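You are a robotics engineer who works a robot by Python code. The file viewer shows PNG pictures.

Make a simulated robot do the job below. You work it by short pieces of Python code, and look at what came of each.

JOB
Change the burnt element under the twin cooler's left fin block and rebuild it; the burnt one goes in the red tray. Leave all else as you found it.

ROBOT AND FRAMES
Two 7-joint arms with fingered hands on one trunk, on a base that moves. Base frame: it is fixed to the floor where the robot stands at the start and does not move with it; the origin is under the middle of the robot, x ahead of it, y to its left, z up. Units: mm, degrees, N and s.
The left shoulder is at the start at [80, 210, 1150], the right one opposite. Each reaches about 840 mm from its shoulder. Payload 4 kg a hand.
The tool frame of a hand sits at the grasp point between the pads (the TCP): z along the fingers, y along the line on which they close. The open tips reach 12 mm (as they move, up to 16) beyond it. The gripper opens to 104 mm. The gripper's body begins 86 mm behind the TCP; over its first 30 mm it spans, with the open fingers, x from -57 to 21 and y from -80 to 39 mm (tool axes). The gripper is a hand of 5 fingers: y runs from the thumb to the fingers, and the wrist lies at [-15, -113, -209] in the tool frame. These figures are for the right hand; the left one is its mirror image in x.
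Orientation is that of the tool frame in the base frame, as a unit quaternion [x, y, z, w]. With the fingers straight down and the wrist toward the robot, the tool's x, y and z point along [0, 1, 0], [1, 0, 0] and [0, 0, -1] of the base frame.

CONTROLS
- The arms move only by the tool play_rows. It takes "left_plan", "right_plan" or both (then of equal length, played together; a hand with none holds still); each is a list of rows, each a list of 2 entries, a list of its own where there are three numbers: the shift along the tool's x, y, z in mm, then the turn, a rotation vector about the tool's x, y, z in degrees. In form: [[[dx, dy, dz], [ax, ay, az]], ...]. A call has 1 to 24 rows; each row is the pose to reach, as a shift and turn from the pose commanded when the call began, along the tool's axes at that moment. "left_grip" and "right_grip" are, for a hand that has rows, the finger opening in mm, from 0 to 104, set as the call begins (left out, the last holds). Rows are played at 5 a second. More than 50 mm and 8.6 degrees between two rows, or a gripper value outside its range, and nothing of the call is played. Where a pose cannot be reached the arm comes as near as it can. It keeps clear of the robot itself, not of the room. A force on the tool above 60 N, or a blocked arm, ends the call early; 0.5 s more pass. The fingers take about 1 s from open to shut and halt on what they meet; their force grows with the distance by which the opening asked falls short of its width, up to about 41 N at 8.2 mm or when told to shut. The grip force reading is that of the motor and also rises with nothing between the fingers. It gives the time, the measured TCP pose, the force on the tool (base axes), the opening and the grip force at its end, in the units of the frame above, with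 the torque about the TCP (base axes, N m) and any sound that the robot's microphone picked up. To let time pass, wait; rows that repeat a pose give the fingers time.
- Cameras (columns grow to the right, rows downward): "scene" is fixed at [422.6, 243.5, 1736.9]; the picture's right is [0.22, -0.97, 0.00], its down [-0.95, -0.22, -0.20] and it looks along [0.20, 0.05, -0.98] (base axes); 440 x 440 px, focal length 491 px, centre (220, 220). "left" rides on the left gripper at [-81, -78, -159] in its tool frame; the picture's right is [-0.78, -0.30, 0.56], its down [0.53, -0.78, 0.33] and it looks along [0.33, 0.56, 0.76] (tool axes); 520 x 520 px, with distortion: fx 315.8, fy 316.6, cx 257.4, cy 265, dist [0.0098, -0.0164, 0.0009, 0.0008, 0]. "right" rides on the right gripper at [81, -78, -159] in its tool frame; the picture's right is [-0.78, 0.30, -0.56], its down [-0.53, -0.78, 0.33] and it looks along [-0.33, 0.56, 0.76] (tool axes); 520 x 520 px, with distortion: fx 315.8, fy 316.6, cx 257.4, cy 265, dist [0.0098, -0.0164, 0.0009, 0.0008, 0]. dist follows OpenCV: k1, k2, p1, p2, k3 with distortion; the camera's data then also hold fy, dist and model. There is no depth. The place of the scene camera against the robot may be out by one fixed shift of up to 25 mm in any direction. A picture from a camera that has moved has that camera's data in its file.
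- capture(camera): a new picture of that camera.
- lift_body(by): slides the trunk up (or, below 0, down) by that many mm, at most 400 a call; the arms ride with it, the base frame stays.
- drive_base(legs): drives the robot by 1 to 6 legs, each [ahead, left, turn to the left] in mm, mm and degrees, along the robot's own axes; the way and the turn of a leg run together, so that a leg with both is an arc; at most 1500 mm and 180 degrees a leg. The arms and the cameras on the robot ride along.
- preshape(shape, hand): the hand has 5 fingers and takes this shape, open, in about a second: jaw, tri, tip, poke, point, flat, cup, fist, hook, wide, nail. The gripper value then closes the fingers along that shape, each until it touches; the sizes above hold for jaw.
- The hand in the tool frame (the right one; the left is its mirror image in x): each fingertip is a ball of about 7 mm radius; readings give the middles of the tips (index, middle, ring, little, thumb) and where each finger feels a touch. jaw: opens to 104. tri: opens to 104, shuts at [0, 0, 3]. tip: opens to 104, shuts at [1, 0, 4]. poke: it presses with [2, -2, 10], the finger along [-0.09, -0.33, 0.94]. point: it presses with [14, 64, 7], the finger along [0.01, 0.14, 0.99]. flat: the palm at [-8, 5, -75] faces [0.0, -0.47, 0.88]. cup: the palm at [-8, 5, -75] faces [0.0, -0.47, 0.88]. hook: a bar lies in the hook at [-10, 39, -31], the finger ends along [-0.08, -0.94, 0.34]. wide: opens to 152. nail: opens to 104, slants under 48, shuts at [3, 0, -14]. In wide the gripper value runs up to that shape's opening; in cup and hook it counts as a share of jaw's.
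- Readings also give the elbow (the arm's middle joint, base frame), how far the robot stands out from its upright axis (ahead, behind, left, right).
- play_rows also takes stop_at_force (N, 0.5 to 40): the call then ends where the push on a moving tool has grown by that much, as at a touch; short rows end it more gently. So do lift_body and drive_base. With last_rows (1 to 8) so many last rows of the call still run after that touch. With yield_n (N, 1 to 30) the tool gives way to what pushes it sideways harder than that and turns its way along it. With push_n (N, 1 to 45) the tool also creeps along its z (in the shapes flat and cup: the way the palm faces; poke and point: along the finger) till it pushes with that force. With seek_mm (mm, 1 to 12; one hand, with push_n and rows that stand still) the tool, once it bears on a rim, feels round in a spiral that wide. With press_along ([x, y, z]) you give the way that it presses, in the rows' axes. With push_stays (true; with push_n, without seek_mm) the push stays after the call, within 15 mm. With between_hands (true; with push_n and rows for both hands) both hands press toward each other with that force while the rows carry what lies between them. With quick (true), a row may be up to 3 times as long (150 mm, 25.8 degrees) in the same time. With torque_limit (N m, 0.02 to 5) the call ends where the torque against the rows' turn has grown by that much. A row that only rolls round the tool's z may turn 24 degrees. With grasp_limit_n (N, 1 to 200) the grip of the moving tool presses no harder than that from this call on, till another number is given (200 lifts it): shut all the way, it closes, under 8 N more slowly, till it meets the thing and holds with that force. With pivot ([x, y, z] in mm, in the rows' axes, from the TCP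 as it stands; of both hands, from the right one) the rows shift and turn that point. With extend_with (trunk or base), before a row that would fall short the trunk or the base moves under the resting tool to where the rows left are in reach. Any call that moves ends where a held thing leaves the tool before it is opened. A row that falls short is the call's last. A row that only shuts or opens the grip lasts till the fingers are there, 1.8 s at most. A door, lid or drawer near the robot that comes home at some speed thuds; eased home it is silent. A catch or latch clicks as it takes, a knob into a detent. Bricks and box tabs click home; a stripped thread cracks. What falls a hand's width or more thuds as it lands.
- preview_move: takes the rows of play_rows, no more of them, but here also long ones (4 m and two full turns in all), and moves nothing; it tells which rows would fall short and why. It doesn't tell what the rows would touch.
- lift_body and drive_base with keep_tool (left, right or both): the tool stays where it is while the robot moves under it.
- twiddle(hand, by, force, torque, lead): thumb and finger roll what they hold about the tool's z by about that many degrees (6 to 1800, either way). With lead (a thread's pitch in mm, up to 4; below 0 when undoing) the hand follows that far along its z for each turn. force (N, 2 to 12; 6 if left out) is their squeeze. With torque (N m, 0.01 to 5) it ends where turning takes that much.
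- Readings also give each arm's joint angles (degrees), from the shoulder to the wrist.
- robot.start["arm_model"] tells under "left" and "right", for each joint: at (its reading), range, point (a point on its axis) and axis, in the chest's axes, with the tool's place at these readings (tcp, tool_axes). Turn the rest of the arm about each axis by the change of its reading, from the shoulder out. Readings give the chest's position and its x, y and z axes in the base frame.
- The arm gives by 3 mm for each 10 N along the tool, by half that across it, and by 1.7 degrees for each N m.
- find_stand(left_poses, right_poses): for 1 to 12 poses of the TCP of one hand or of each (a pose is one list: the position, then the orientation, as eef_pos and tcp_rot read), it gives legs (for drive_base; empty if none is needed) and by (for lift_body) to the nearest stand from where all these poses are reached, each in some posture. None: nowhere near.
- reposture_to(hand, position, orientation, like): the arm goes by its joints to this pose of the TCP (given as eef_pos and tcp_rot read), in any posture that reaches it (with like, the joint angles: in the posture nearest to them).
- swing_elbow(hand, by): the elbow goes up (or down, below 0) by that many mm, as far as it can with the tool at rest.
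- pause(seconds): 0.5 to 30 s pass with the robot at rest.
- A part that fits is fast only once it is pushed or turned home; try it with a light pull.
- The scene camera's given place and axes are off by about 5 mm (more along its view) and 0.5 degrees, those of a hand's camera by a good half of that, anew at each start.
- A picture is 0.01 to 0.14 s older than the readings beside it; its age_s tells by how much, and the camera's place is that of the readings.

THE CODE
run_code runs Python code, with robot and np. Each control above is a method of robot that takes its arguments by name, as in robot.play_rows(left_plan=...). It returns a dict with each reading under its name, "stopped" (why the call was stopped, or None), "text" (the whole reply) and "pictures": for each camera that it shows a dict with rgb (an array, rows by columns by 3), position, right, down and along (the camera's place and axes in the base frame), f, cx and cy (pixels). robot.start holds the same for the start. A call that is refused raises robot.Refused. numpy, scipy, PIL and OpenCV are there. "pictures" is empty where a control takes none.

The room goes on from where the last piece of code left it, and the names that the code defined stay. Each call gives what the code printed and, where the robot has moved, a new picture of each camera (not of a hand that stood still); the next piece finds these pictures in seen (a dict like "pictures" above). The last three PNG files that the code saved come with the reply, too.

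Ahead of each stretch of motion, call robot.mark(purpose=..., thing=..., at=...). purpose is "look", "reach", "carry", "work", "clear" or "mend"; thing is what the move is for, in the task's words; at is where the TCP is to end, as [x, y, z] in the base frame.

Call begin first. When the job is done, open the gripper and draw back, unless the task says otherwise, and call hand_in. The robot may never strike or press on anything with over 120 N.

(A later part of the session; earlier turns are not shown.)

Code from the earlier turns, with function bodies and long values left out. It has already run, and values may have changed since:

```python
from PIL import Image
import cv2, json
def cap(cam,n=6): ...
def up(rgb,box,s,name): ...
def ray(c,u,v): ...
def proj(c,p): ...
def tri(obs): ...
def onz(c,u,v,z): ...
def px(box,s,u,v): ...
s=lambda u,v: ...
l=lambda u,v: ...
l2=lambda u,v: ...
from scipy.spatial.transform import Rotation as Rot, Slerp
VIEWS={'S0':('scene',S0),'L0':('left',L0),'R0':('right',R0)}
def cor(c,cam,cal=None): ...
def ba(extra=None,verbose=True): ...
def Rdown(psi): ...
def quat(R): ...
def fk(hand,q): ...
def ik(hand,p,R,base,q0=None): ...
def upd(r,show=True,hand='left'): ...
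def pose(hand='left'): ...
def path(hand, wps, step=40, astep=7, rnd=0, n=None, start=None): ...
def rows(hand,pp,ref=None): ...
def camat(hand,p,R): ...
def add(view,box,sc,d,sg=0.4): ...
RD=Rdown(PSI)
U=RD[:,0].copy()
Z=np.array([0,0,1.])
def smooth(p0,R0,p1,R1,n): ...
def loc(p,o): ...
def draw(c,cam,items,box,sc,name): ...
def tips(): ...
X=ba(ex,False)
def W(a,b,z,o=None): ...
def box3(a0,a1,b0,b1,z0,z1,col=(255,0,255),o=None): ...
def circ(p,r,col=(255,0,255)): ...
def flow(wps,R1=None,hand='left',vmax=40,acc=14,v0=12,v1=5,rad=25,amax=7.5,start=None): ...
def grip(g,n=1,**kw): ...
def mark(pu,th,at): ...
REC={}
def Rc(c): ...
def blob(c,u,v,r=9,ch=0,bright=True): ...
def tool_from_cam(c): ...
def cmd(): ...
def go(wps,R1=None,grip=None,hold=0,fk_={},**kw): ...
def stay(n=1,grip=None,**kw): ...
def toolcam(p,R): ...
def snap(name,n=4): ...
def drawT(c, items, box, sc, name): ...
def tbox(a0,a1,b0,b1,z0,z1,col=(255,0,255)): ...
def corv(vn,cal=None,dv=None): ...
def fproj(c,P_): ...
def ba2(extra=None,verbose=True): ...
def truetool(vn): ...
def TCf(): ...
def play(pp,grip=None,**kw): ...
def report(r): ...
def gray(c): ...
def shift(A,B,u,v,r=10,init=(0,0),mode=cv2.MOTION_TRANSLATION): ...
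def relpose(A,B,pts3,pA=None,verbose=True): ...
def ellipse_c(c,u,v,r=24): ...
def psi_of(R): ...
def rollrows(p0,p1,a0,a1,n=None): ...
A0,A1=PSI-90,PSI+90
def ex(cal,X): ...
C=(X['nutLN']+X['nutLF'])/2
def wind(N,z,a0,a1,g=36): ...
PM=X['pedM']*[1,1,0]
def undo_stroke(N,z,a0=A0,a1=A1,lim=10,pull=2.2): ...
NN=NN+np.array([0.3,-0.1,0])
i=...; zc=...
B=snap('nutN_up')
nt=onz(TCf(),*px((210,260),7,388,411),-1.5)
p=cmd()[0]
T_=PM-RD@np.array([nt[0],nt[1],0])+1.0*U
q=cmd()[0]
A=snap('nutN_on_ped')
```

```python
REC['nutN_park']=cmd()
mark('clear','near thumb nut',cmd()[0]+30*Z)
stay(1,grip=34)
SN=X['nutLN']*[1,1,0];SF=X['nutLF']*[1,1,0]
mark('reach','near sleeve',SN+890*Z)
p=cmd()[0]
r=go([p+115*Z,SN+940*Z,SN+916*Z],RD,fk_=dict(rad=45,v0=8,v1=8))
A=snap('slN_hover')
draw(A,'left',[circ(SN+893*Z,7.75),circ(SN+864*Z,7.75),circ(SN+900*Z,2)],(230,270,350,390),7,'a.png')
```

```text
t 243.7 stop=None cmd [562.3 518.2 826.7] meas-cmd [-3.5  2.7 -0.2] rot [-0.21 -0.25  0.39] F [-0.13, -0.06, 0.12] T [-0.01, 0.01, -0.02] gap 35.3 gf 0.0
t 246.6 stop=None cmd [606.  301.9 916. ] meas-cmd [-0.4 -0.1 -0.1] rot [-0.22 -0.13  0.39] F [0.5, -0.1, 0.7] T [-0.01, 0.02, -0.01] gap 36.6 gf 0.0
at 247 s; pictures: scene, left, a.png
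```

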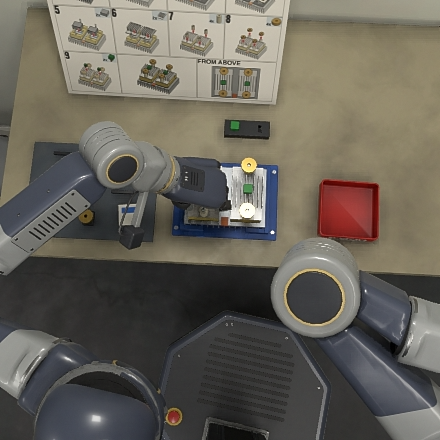

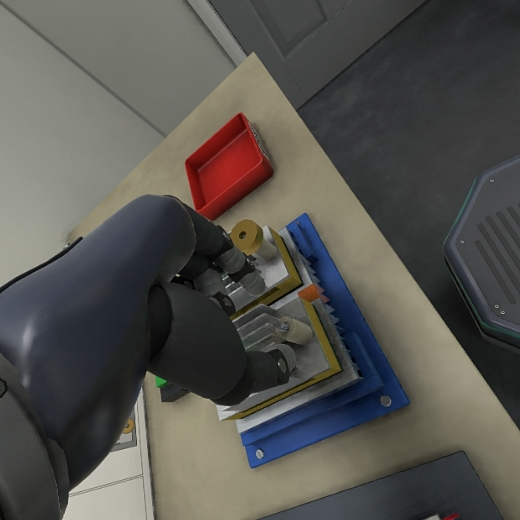

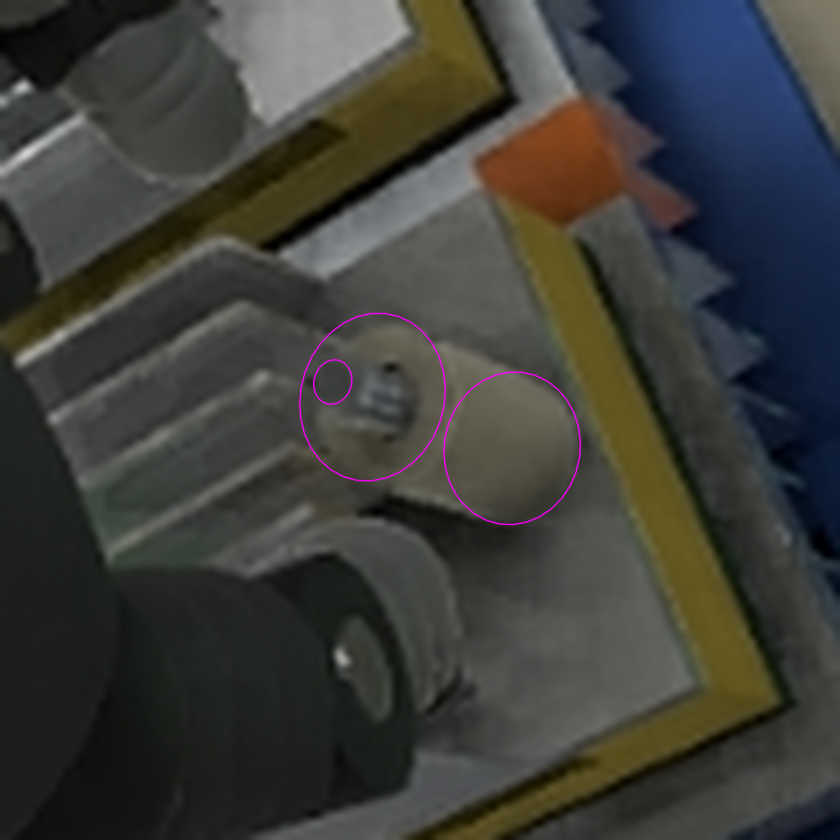

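```python
TC=TCf()
a=onz(TC,*px((230,270),7,377,402),23);b=onz(TC,*px((230,270),7,510,447),52);c_=onz(TC,*px((230,270),7,337,387),16);print(a,b,c_)
d=(a+b)/2;p=cmd()[0];q=(p+RD@np.clip([d[0],d[1],0],-1.5,1.5))*[1,1,0];print(q)
r=play([(q+z*Z,RD) for z in(910,901,894,891,890.5)],grip=26)
r=stay(2,grip=0,grasp_limit_n=6)
REC['slN_src']=cmd();A=snap('slN_grip');up(A['rgb'],(220,270,340,390),7,'a.png')
```

```text
[-0.4 -1.3 23. ] [-0.  -0.5 52. ] [-0.3 -1.1 16. ]
[605.68167998 302.77295006   0.        ]
t 248.0 stop=None cmd [605.7 302.8 890.5] meas-cmd [ 0.1 -0.4  0.4] rot [-0.21 -0.25  0.39] F [-0.6, -0.8, -0.2] T [-0.02, 0.0, 0.01] gap 24.3 gf 0.1
t 249.5 stop=None cmd [605.7 302.8 890.5] meas-cmd [ 0.1 -0.5  0.5] rot [-0.21 -0.25  0.39] F [-0.05, -0.17, 0.18] T [-0.03, 0.01, 0.05] gap 8.9 gf 6.2
    {'left_touch': [[0.1, 6.9, 3.7], None, None, None, [0.2, -8.0, 3.3]]}
at 249 s; pictures: scene, left, a.png
```

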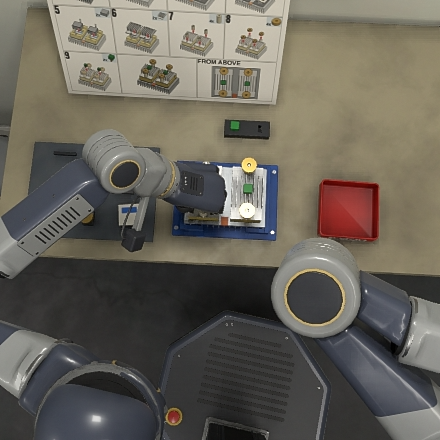

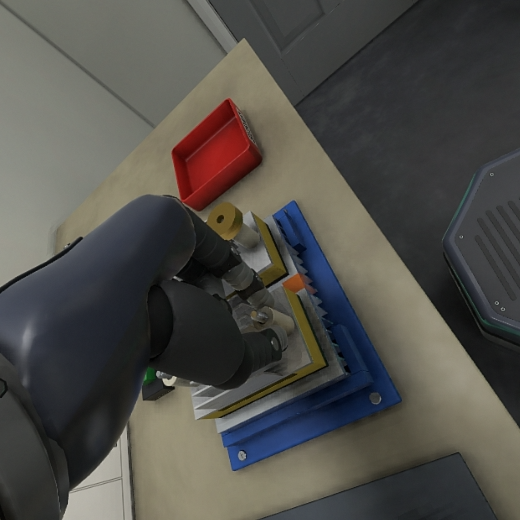

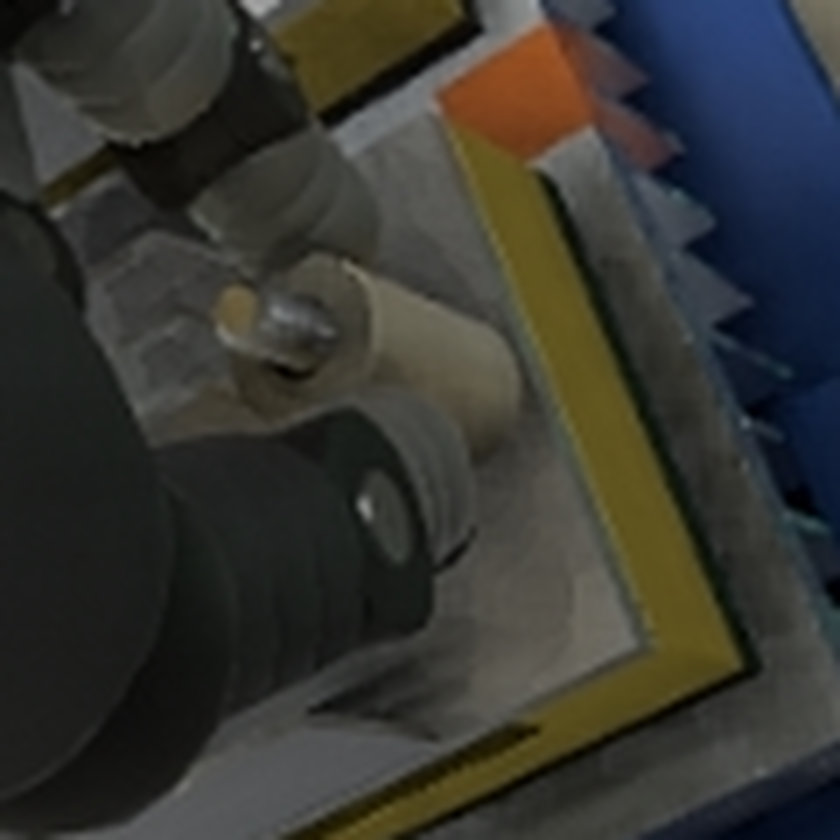

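```python
T_=W(0,222,0)
mark('carry','near sleeve to the mat',T_+830*Z)
p=cmd()[0]
r=go([(p+40*Z,11),p+72*Z,T_+950*Z,T_+839*Z],RD,fk_=dict(rad=25,v0=5,v1=8))
A=snap('slN_carry');q=cmd()[0]
r=play([(q-dz*Z,RD) for dz in(3,5,6.5,8,9.5,11,12.5)],stop_at_force=1.5)
B=snap('slN_on_mat')
Image.fromarray(np.hstack([cv2.resize(c_['rgb'][270:380,225:335],None,fx=6,fy=6,interpolation=cv2.INTER_LANCZOS4) for c_ in(A,B)])).save('a.png')
```

```text
t 253.1 stop=None cmd [610.8 527.8 839. ] meas-cmd [-2.5  1.7  1.5] rot [ 0.01 -0.11  0.27] F [-1.1, -0.7, 0.3] T [-0.02, -0.03, -0.04] gap 7.4 gf 2.9
    {'left_touch': [[-0.1, 7.5, 5.4], None, None, None, [-0.3, -7.7, 2.8]]}
planned end [610.8 527.8 826.5]
t 255.0 stop=stopped in row 7 (left hand): the force on the tool changed by as much as was asked; the commanded pose now lies on the row's line, as far along as the tool got cmd [610.8 527.8 831. ] meas-cmd [-1.6  1.7  0. ] rot [ 0.01 -0.11  0.27] F [-0.2, 0.4, 1.8] T [0.01, 0.0, 0.01] gap 7.7 gf 3.1
    {'left_touch': [[0.2, 5.9, 5.1], None, None, None, [1.0, -8.6, 2.8]]}
at 255 s; pictures: scene, left, a.png
```

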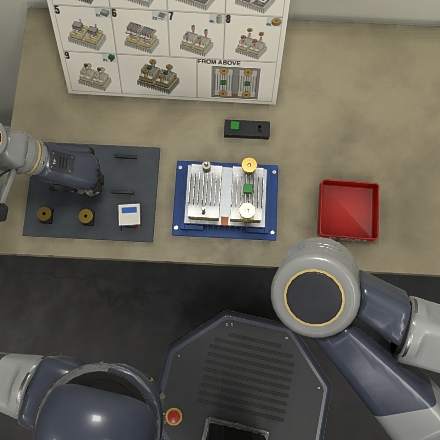

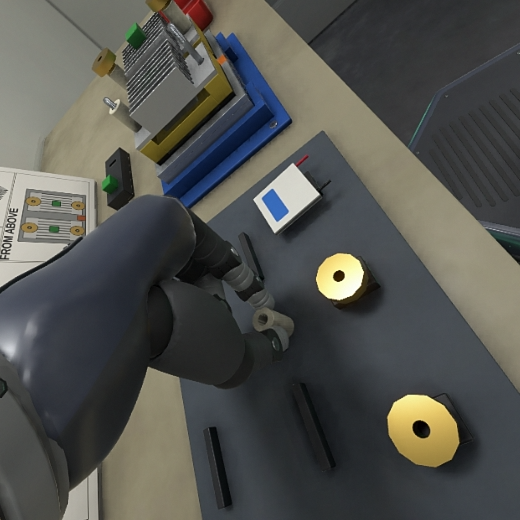

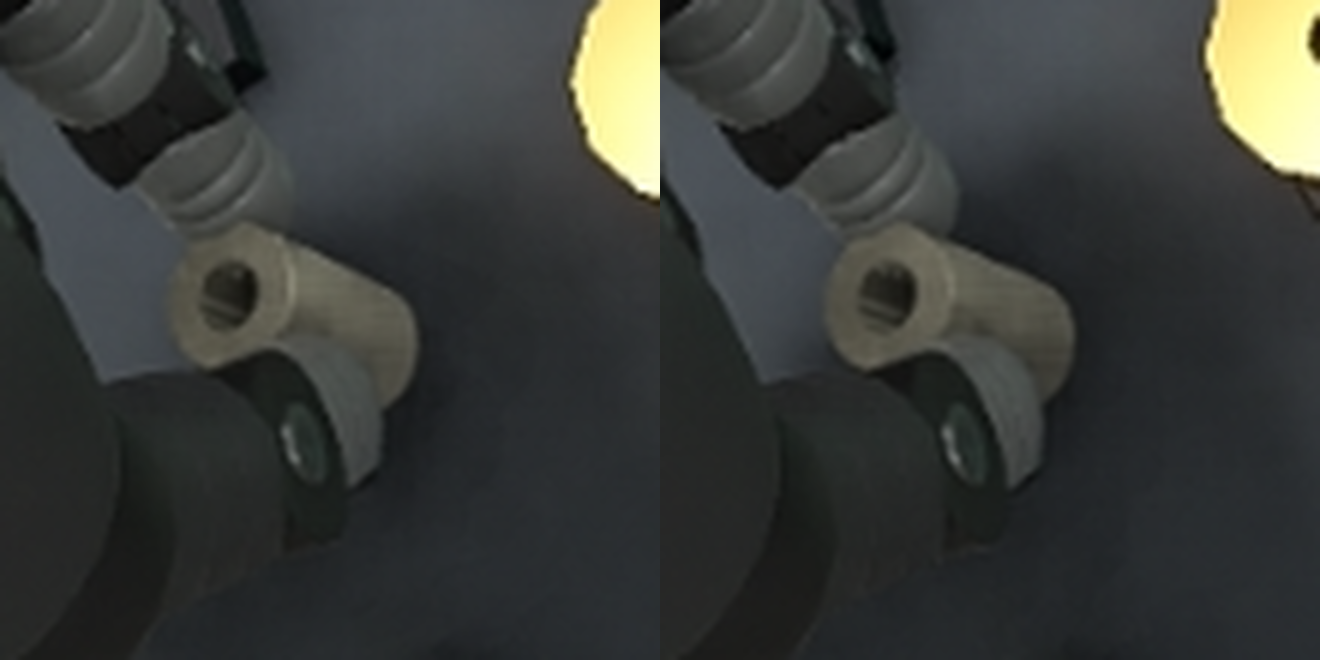

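```python
REC['slN_park']=cmd()
mark('clear','near sleeve',cmd()[0]+30*Z)
stay(1,grip=28)
mark('reach','far sleeve',SF+890*Z)
p=cmd()[0];SFc=SF+np.array([-0.3,0.8,0])
r=go([p+110*Z,SFc+940*Z,SFc+916*Z],RD,fk_=dict(rad=45,v0=6,v1=8))
A=snap('slF_hover')
draw(A,'left',[circ(SF+893*Z,7.5),circ(SF+864*Z,7.5),circ(SF+900*Z,2)],(230,270,350,390),7,'a.png')
```

```text
t 256.5 stop=None cmd [610.8 527.8 831. ] meas-cmd [-1.5  1.7 -0.4] rot [ 0.01 -0.11  0.27] F [0.12, -0.04, 0.14] T [-0.02, -0.01, -0.01] gap 28.4 gf 0.0
t 259.4 stop=None cmd [686.7 316.3 916. ] meas-cmd [-1.3  0.5 -1.6] rot [ 0.01 -0.11  0.27] F [0.9, 0.2, 0.1] T [0.02, 0.01, -0.01] gap 28.4 gf 0.0
at 259 s; pictures: scene, left, a.png
```

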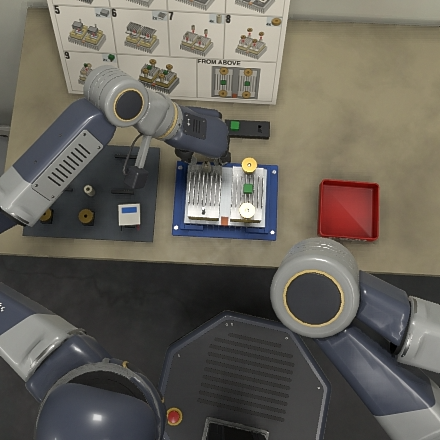

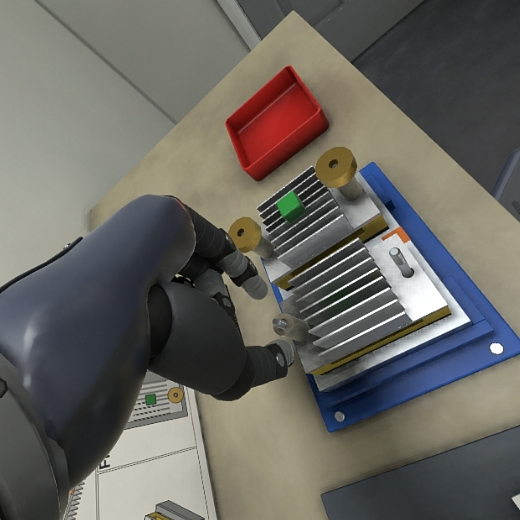

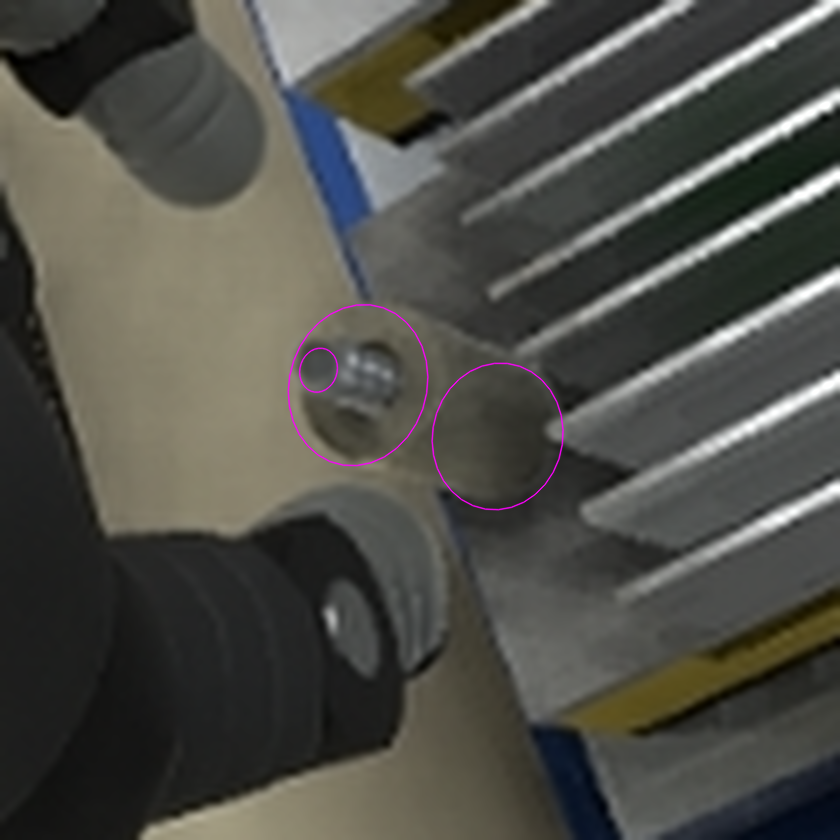

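```python
a=onz(TC,*px((230,270),7,367,378),22.3);b=onz(TC,*px((230,270),7,500,432),51.3);c_=onz(TC,*px((230,270),7,321,368),15.3);print(a,b,c_)
up(A['rgb'],(350,210,470,330),8,'b.png')
d=(a+b+c_)/3;p=cmd()[0];q=(p+RD@np.clip([d[0],d[1],0],-1.5,1.5))*[1,1,0];print(q)
r=play([(q+z*Z,RD) for z in(910,901,894,891,890)])
r=stay(2,grip=0,grasp_limit_n=6)
REC['slF_src']=cmd();A=snap('slF_grip')
if r.get('left_touch') and r['left_touch'][0] and r['left_touch'][4]:
    T_=W(80,222,0)
    mark('carry','far sleeve to the mat',T_+830*Z)
    p=cmd()[0]
    r=go([(p+40*Z,11),p+72*Z,T_+950*Z,T_+838*Z],RD,fk_=dict(rad=25,v0=5,v1=8))
    q=cmd()[0]
    r=play([(q-dz*Z,RD) for dz in(3,5,6.5,8,9.5,11,12.5)],stop_at_force=1.5)
B=snap('slF_on_mat')
Image.fromarray(np.hstack([cv2.resize(c_['rgb'][270:380,225:335],None,fx=6,fy=6,interpolation=cv2.INTER_LANCZOS4) for c_ in(A,B)])).save('a.png')
```

```text
[-0.6  0.9 22.3] [ 0.1  1.2 51.3] [ 0.2  0.9 15.3]
[686.71904522 315.32811848   0.        ]
t 260.5 stop=None cmd [686.7 315.3 890. ] meas-cmd [-1.2  0.4 -0.4] rot [ 0.01 -0.11  0.27] F [0.2, 0.1, 1.3] T [0.02, -0.01, -0.01] gap 28.4 gf 0.0
t 262.2 stop=None cmd [686.7 315.3 890. ] meas-cmd [-1.4  0.4  0.1] rot [ 0.01 -0.11  0.27] F [-0.24, 0.06, 0.31] T [0.0, -0.02, 0.01] gap 4.7 gf 2.6
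    {'left_touch': [[0.7, 8.3, 5.1], None, None, None, [2.1, -7.5, 4.4]]}
t 265.9 stop=None cmd [689.8 540.7 838. ] meas-cmd [-0.6  2.3 -0.6] rot [ 0.01 -0.11  0.27] F [-0.4, -0.2, 0.0] T [0.0, -0.02, 0.0] gap 4.5 gf 3.1
    {'left_touch': [[1.3, 8.0, 4.9], None, None, None, [2.0, -5.6, 3.6]]}
planned end [689.8 540.7 825.5]
t 267.6 stop=stopped in row 6 (left hand): the force on the tool changed by as much as was asked; the commanded pose now lies on the row's line, as far along as the tool got cmd [689.8 540.7 830.1] meas-cmd [-1.2  0.5  0. ] rot [ 0.01 -0.11  0.27] F [0.4, -0.3, 0.8] T [-0.03, -0.01, 0.0] gap 4.6 gf 3.5
    {'left_touch': [[0.9, 8.2, 4.7], None, None, None, [2.1, -5.2, 3.6]]}
at 268 s; pictures: scene, left, b.png, a.png
```

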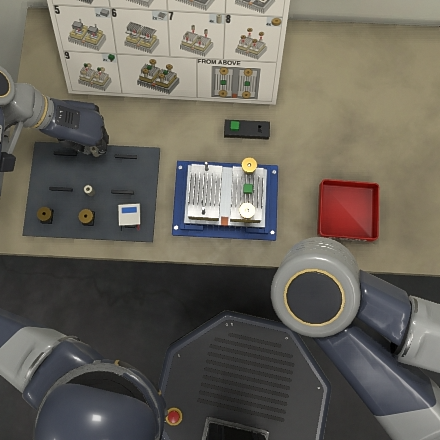

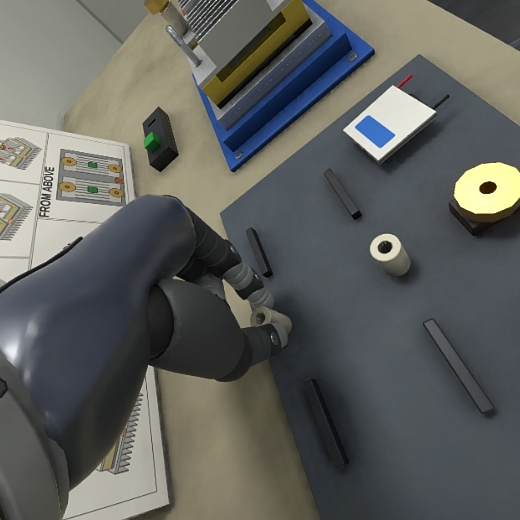

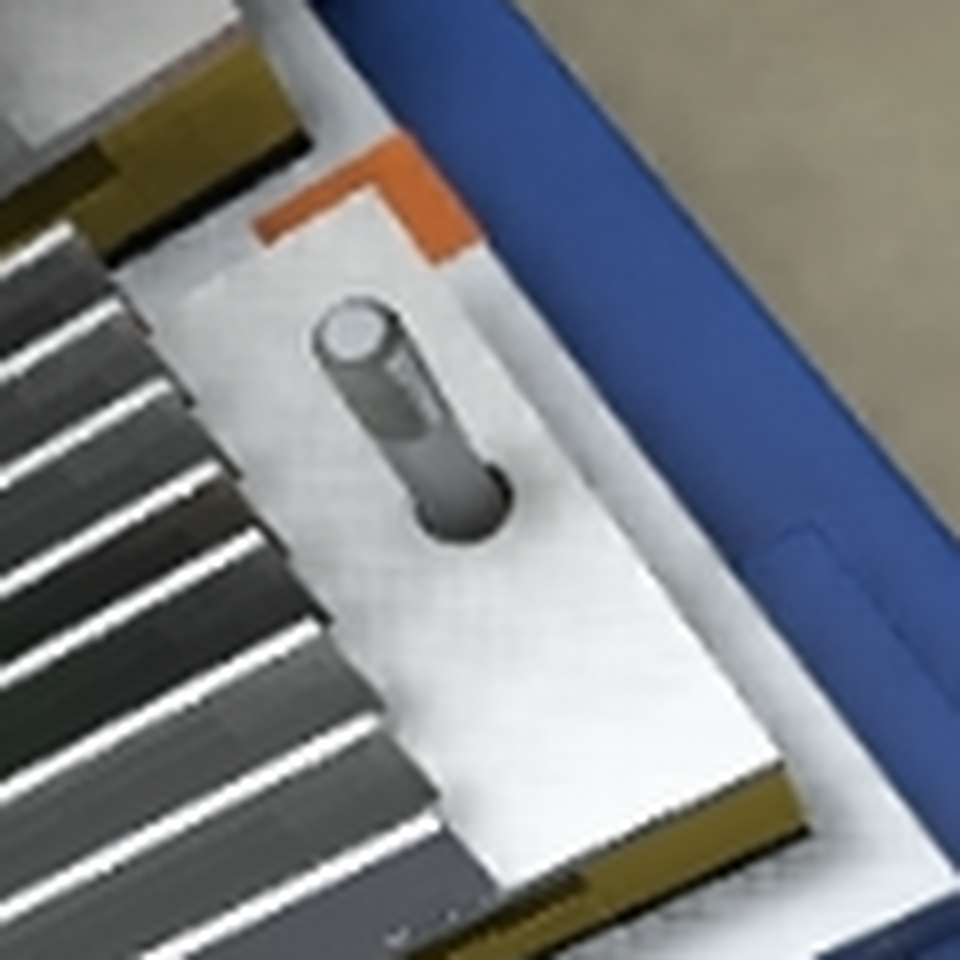

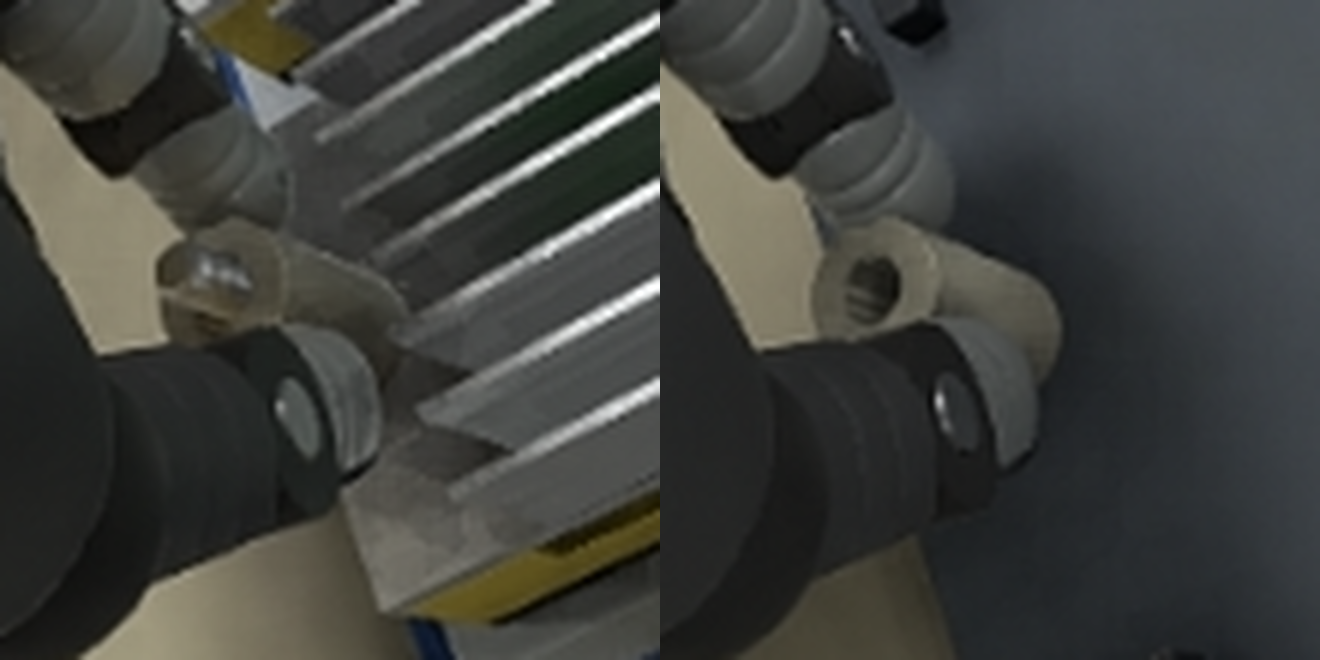

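```python
REC['slF_park']=cmd()
mark('clear','far sleeve',cmd()[0]+30*Z)
stay(1,grip=28)
mark('reach','left fin block',W(0,0,881))
p=cmd()[0];Cc=C+np.array([-0.2,0.2,0])
r=go([p+110*Z,Cc+942*Z,Cc+925*Z],RD,fk_=dict(rad=45,v0=6,v1=8))
r=upd(robot.preshape(shape='tri',hand='left'),False);report(r);print(r['left_fingertips'])
A=snap('fin_hover');up(A['rgb'],(200,200,440,460),4,'a.png')
```

```text
t 269.0 stop=None cmd [689.8 540.7 830.1] meas-cmd [-1.1  0.4 -0.5] rot [ 0.01 -0.11  0.27] F [0.11, 0.08, 0.09] T [0.02, 0.01, 0.02] gap 29.6 gf 0.2
t 272.1 stop=None cmd [646.3 308.9 925. ] meas-cmd [-1.7  1.3 -0.8] rot [ 0.01 -0.11  0.27] F [-0.6, 1.0, -0.3] T [-0.01, 0.01, 0.03] gap 29.4 gf 0.0
t 273.0 stop=None cmd [646.3 308.9 925. ] meas-cmd [-1.7  1.3 -0.5] rot [ 0.01 -0.11  0.27] F [0.4, -0.2, -0.3] T [-0.01, 0.01, 0.02] gap 99.7 gf 0.1
[[-7.7, 57.8, 3.1], [8.9, 54.5, 4.0], [24.6, -6.9, -56.5], [36.7, -7.7, -62.2], [-0.4, -58.9, 1.9]]
at 273 s; pictures: scene, left, a.png
```

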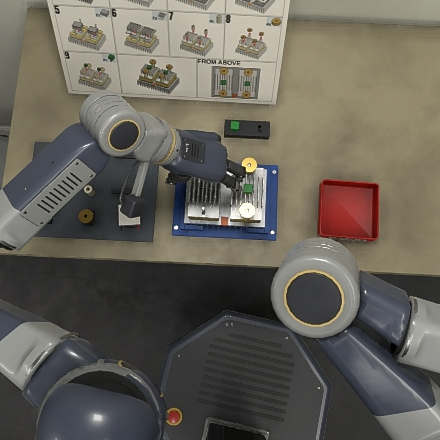

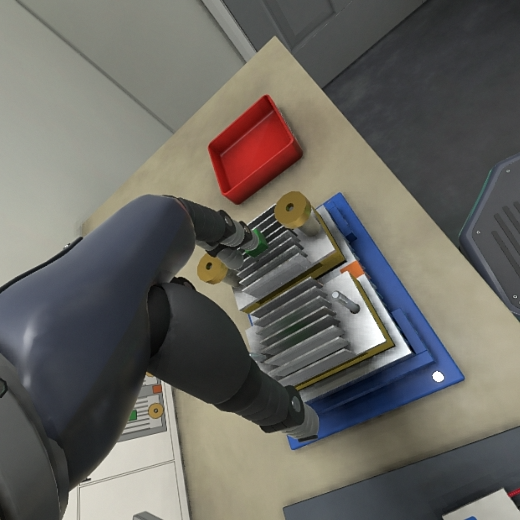

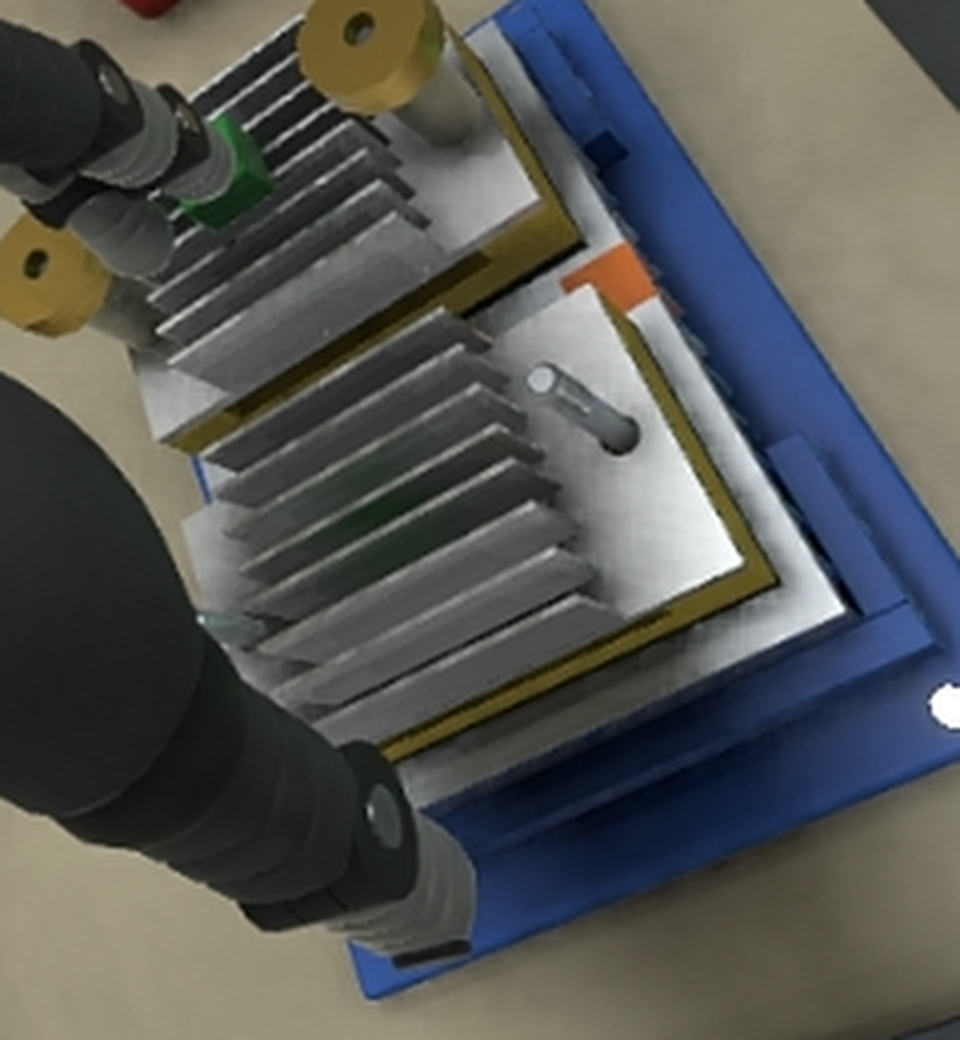

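```python
VIEWS['L11']=('left',A)
add('L11',(200,200),4,dict(nutRN=(359,29),nutRF=(36,264),finRn=(442,309),finLn=(574,596),plNL=(743,564),plNR=(593,285),plFR=(182,521),hsNL=(846,610),studN=(540,379)),0.35)
add('L11',(0,0),1,dict(screwNL=blob(A,*proj(cor(A,'left'),X['screwNL']))),0.3)
B=REC['slF_hover'];VIEWS['L12']=('left',B)
add('L12',(350,210),8,dict(studN=(353,330),plNL=(781,760),plNR=(371,183),finRn=(71,224),finLn=(438,815)),0.3)
add('L12',(230,270),7,dict(studF=(321,368)),0.4)
for k in('screwNL','screwFL'): add('L12',(0,0),1,{k:blob(B,*proj(cor(B,'left'),X[k]))},0.4)
B=REC['nutN_hover']
add('L10',(300,410),8,dict(studF=(298,462)),0.4);add('L10',(200,250),5,dict(nutLN=(394,356),plNL=(676,268)),0.4)
for k in('screwNL','screwFL'): add('L10',(0,0),1,{k:blob(B,*proj(cor(B,'left'),X[k]))},0.4)
del VIEWS['L9']
ba2(ex,False)
for k in('studN','studF','nutLN','nutLF','finLn','finRn','plNL','plNR','plFL','plFR','hsNL','hsFL'): print(k,X[k].round(1),loc(X[k],C))
for vn in('L11','L12'):
    p,R=truetool(vn);pc,Rcm=VIEWS[vn][1]['cmd'];print(vn,(p-pc).round(1),np.degrees(Rot.from_matrix(R@Rcm.T).as_rotvec()).round(2))
p,R=truetool('L11')
for k in('studN','studF','finLn','finRn'): print(k,(R.T@(X[k]-p)).round(1))
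```

```text
{'scene': array([10.07, -0.62,  5.6 , -0.33,  0.19,  0.5 ]), 'left': array([-1.19,  2.56,  3.77, -0.47,  0.14, -0.01]), 'right': array([ 1.69, -1.79, -0.94,  0.1 ,  0.19, -0.41])} rms 0.75
  big L2 plNR [0.89 0.11]
  big L2 hsFL [ 0.87 -0.01]
  big L5 greenR [0.01 0.8 ]
  big L7 pedL [-0.41  1.15]
  big L7 hsFL [ 0.92 -0.39]
  big L8 screwFL [ 0.81 -0.26]
  big L8 plFL [-0.82  0.08]
  big L8 finLn [-1.53  0.36]
  big L10 screwNL [-0.9   0.36]
  big L11 finLn [ 1.25 -0.09]
  big L11 plNR [-0.9  -0.65]
studN [606.1 302.1 900.4] [-4.090e+01 -1.000e-01  9.004e+02]
studF [686.6 316.1 900.3] [4.080e+01 8.000e-01 9.003e+02]
nutLN [605.9 301.9 903.1] [-4.110e+01 -2.000e-01  9.031e+02]
nutLF [686.9 315.5 903.1] [4.100e+01 2.000e-01 9.031e+02]
finLn [614.5 331.3 885.6] [-28.   27.4 885.6]
finRn [622.9 277.6 886. ] [-28.3 -27.  886. ]
plNL [593.7 329.2 863.9] [-48.8  28.7 863.9]
plNR [602.2 273.8 864.1] [-49.4 -27.3 864.1]
plFL [690.2 344.3 863.7] [ 48.9  28.1 863.7]
plFR [699.3 288.9 864. ] [ 48.9 -28.  864. ]
hsNL [585.5 335.8 834.1] [-55.9  36.5 834.1]
hsFL [695.5 354.3 834.1] [ 55.7  37.1 834.1]
L11 [-1.5  0.5 -0.3] [ 0.1  -0.17  0.45]
L12 [-0.7  0.8  0.2] [ 0.15 -0.08  0.31]
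studN [-39.5   0.8  24.2]
studF [42.3  0.5 24.6]
finLn [-26.3 -26.6  39.1]
finRn [-27.1  27.8  38.6]
at 273 s; pictures: none, as the robot has not moved
```

```python
p=cmd()[0];q=(p+RD@np.array([1.3,0.5,0]))*[1,1,0]
r=play([(q+z*Z,RD) for z in(922,916,909,903)],grip=61)
print(r['left_fingertips'])
r=play([(q+z*Z,RD) for z in(898,893,888,884,881)],stop_at_force=3)
print(r['left_fingertips'])
A=snap('fin_open');up(A['rgb'],(180,200,420,460),4,'a.png')
```

```text
t 274.3 stop=None cmd [647.7 308.6 903. ] meas-cmd [-0.5  2.1 -0.7] rot [ 0.01 -0.11  0.27] F [1.0, 0.0, -0.1] T [-0.01, 0.01, -0.01] gap 64.0 gf 0.1
[[-9.0, 41.2, 4.5], [9.5, 38.0, 4.8], [24.6, -6.9, -56.5], [36.7, -7.7, -62.2], [0.3, -37.8, 2.9]]
t 275.8 stop=None cmd [647.7 308.6 881. ] meas-cmd [-1.1  1.9  2.9] rot [-0.88 -0.53  0.51] F [-0.3, 0.4, 5.8] T [-0.07, -0.05, -0.01] gap 62.5 gf 0.2
    {'left_touch': [None, [7.9, 49.1, -1.2], None, None, None]}
[[-9.2, 38.1, 3.7], [9.7, 36.7, 3.0], [24.6, -7.0, -55.2], [37.0, -8.1, -62.1], [0.4, -38.6, 3.0]]
at 276 s; pictures: scene, left, a.png
```

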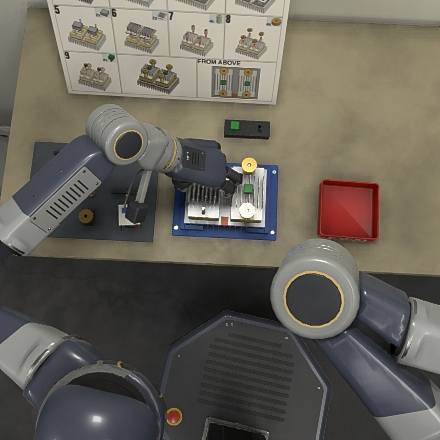

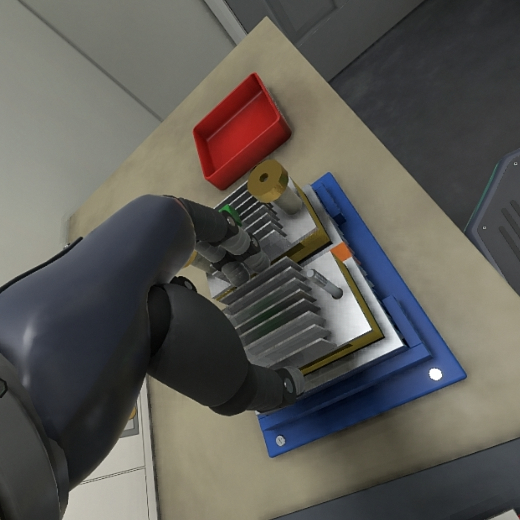

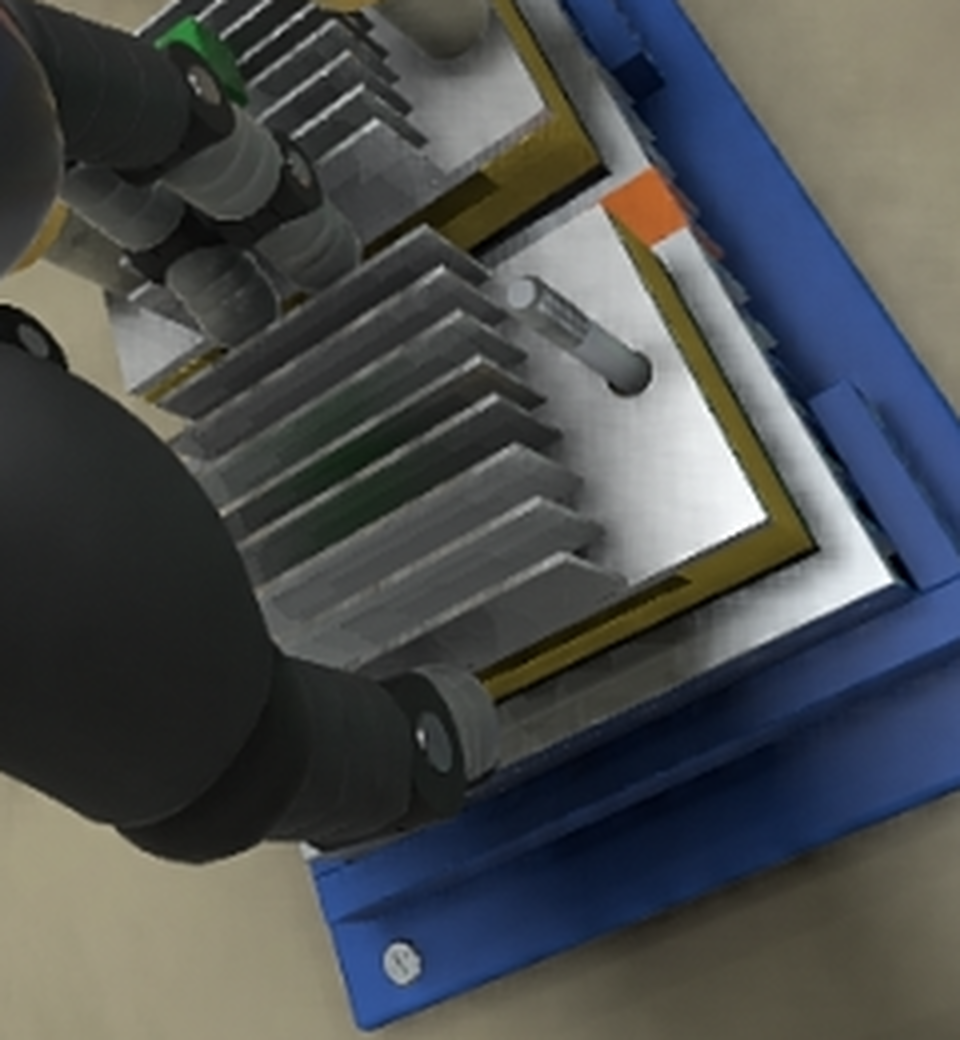

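```python
r=play([(q+883.3*Z,RD)]*6,grip=0,grasp_limit_n=14)
print(r['left_fingertips'])
REC['fin_src']=cmd();A=snap('fin_grip');up(A['rgb'],(180,200,420,460),4,'a.png')
```

```text
t 277.4 stop=None cmd [647.7 308.6 883.3] meas-cmd [-1.6  1.4  0.9] rot [-0.67 -0.28  0.39] F [0.21, 0.54, 5.6] T [-0.31, -0.13, 0.0] gap 49.5 gf 13.4
    {'left_touch': [[-8.8, 26.7, 3.8], [7.7, 26.5, 2.7], None, None, [-0.3, -29.2, 3.0]]}
[[-9.2, 31.0, 4.2], [8.7, 30.5, 3.8], [24.0, -6.9, -61.1], [37.1, -5.7, -67.0], [0.3, -33.7, 2.9]]
at 277 s; pictures: scene, left, a.png
```

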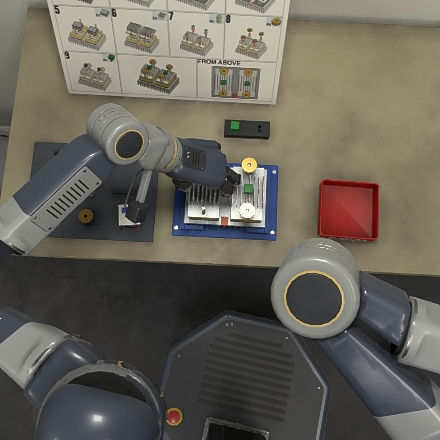

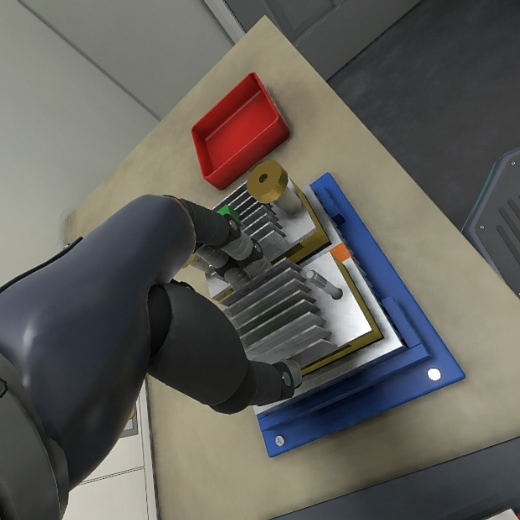

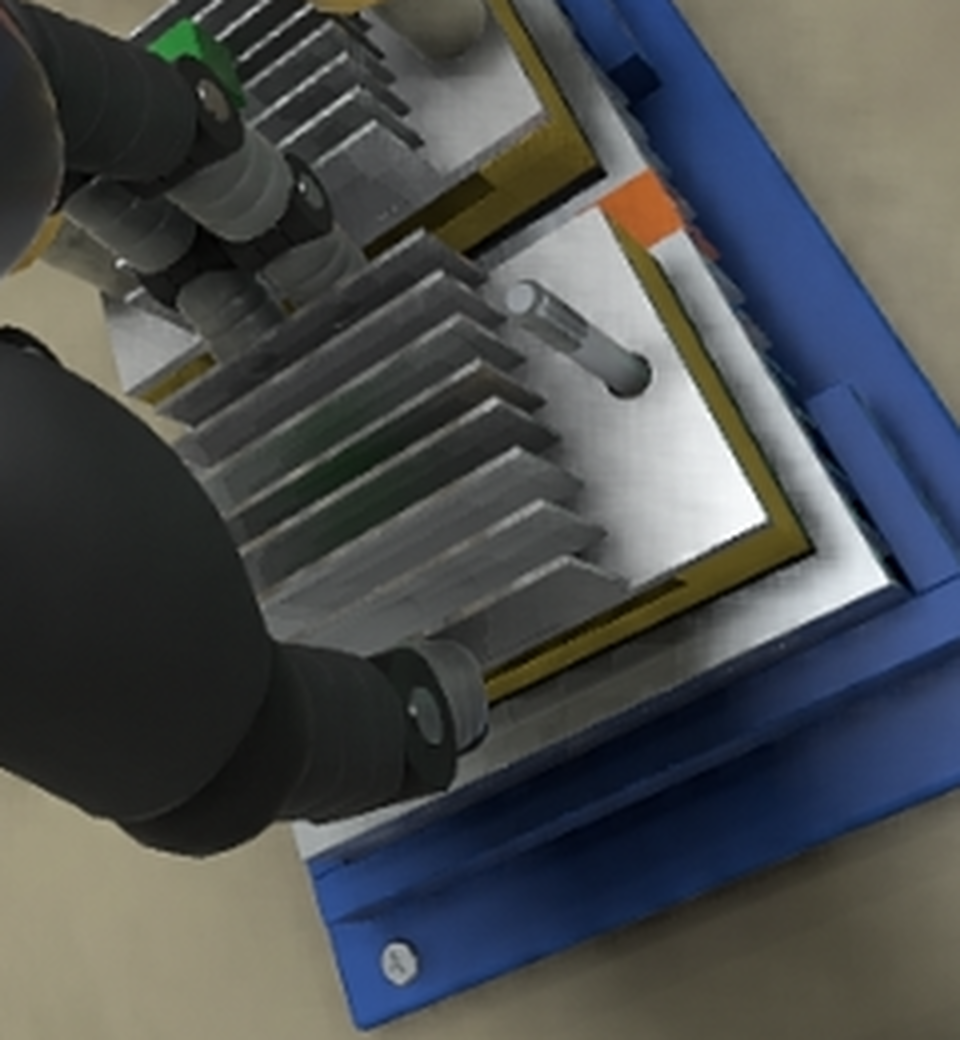

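```python
mark('carry','left fin block to the rails',W(39.6,162,832))
p=cmd()[0]
r=play([(p+d*Z,RD) for d in(2,5,9,14,19,24,29,34,39,43)],stop_at_force=12)
A=snap('fin_up');up(A['rgb'],(180,200,420,460),4,'a.png')
```

```text
t 279.8 stop=None cmd [647.7 308.6 926.3] meas-cmd [-1.8  1.  -1.5] rot [-0.1  -0.24  0.39] F [0.8, 0.1, -1.2] T [0.02, -0.01, 0.0] gap 48.9 gf 14.3
    {'left_touch': [[-9.6, 26.7, 3.8], [7.9, 26.4, 3.6], None, None, [-0.4, -28.7, 3.1]]}
at 280 s; pictures: scene, left, a.png
```

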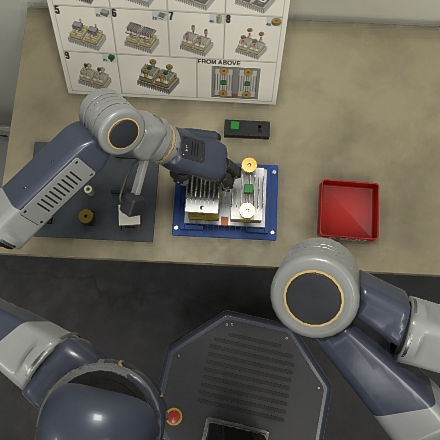

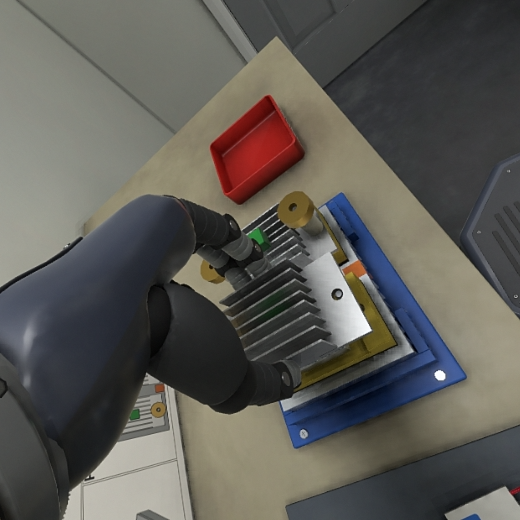

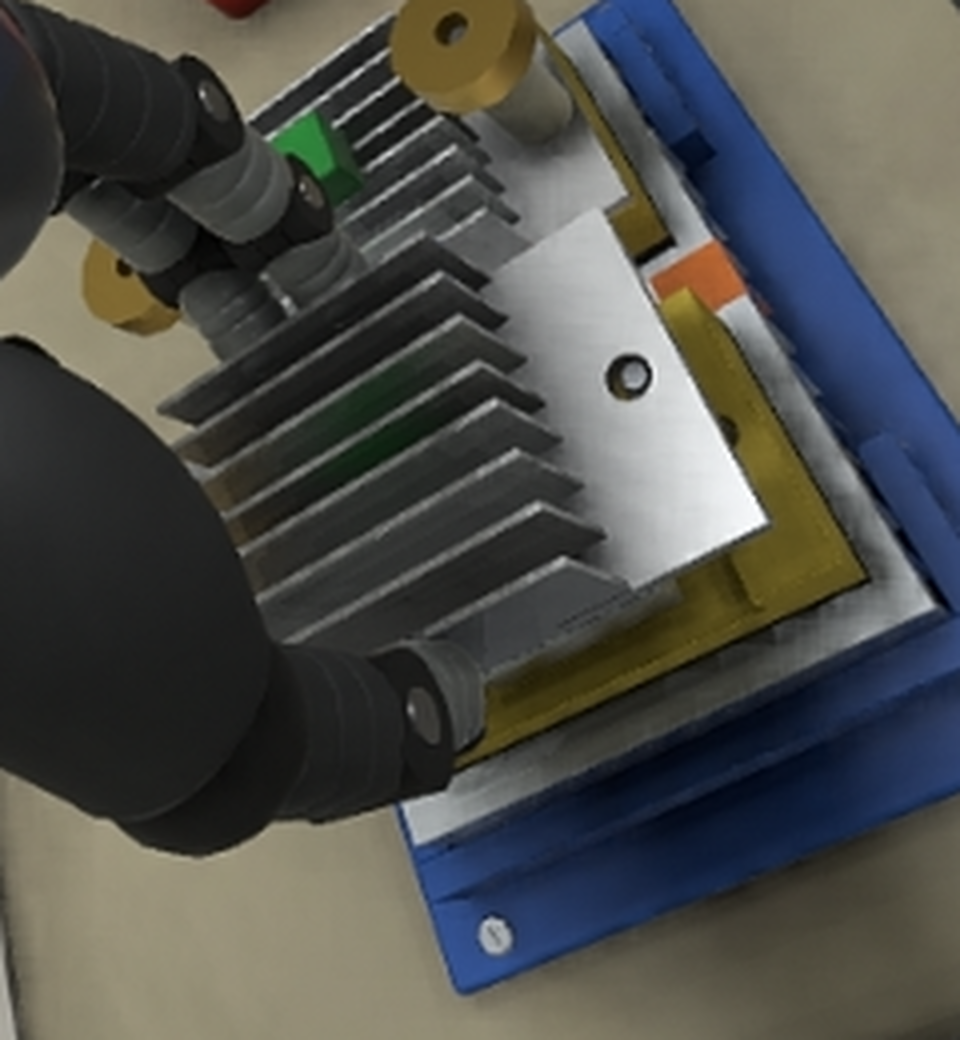

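```python
T_=W(40.5,161,0)
p=cmd()[0]
r=go([p+25*Z,T_+950*Z,T_+844*Z],RD,fk_=dict(rad=22,v0=8,v1=8))
q=cmd()[0]
r=play([(q-dz*Z,RD) for dz in(3,5,6.5,8,9.5,11,12.5)],stop_at_force=2.5)
A=snap('fin_on_rails');up(A['rgb'],(180,200,420,460),4,'a.png')
S1=cap('scene',8);up(S1['rgb'],(170,145,285,245),10,'b.png')
```

```text
t 282.2 stop=None cmd [660.6 474.1 844. ] meas-cmd [-0.9 -0.1 -1.4] rot [-0.11 -0.12  0.39] F [0.6, 0.5, -1.0] T [-0.01, 0.03, -0.05] gap 48.7 gf 14.6
    {'left_touch': [[-8.0, 27.5, 4.2], [8.1, 27.0, 3.8], None, None, [-0.4, -28.7, 3.0]]}
planned end [660.6 474.1 831.5]
t 283.8 stop=stopped in row 5 (left hand): the force on the tool changed by as much as was asked; the commanded pose now lies on the row's line, as far along as the tool got cmd [660.6 474.1 838.1] meas-cmd [-1.3  0.2  0. ] rot [-0.1  -0.24  0.39] F [-0.1, 0.3, 0.7] T [-0.03, -0.02, 0.0] gap 48.6 gf 14.1
    {'left_touch': [[-7.9, 26.3, 4.1], [8.9, 26.2, 3.4], None, None, [-0.8, -28.5, 3.2]]}
at 284 s; pictures: scene, left, a.png, b.png
```

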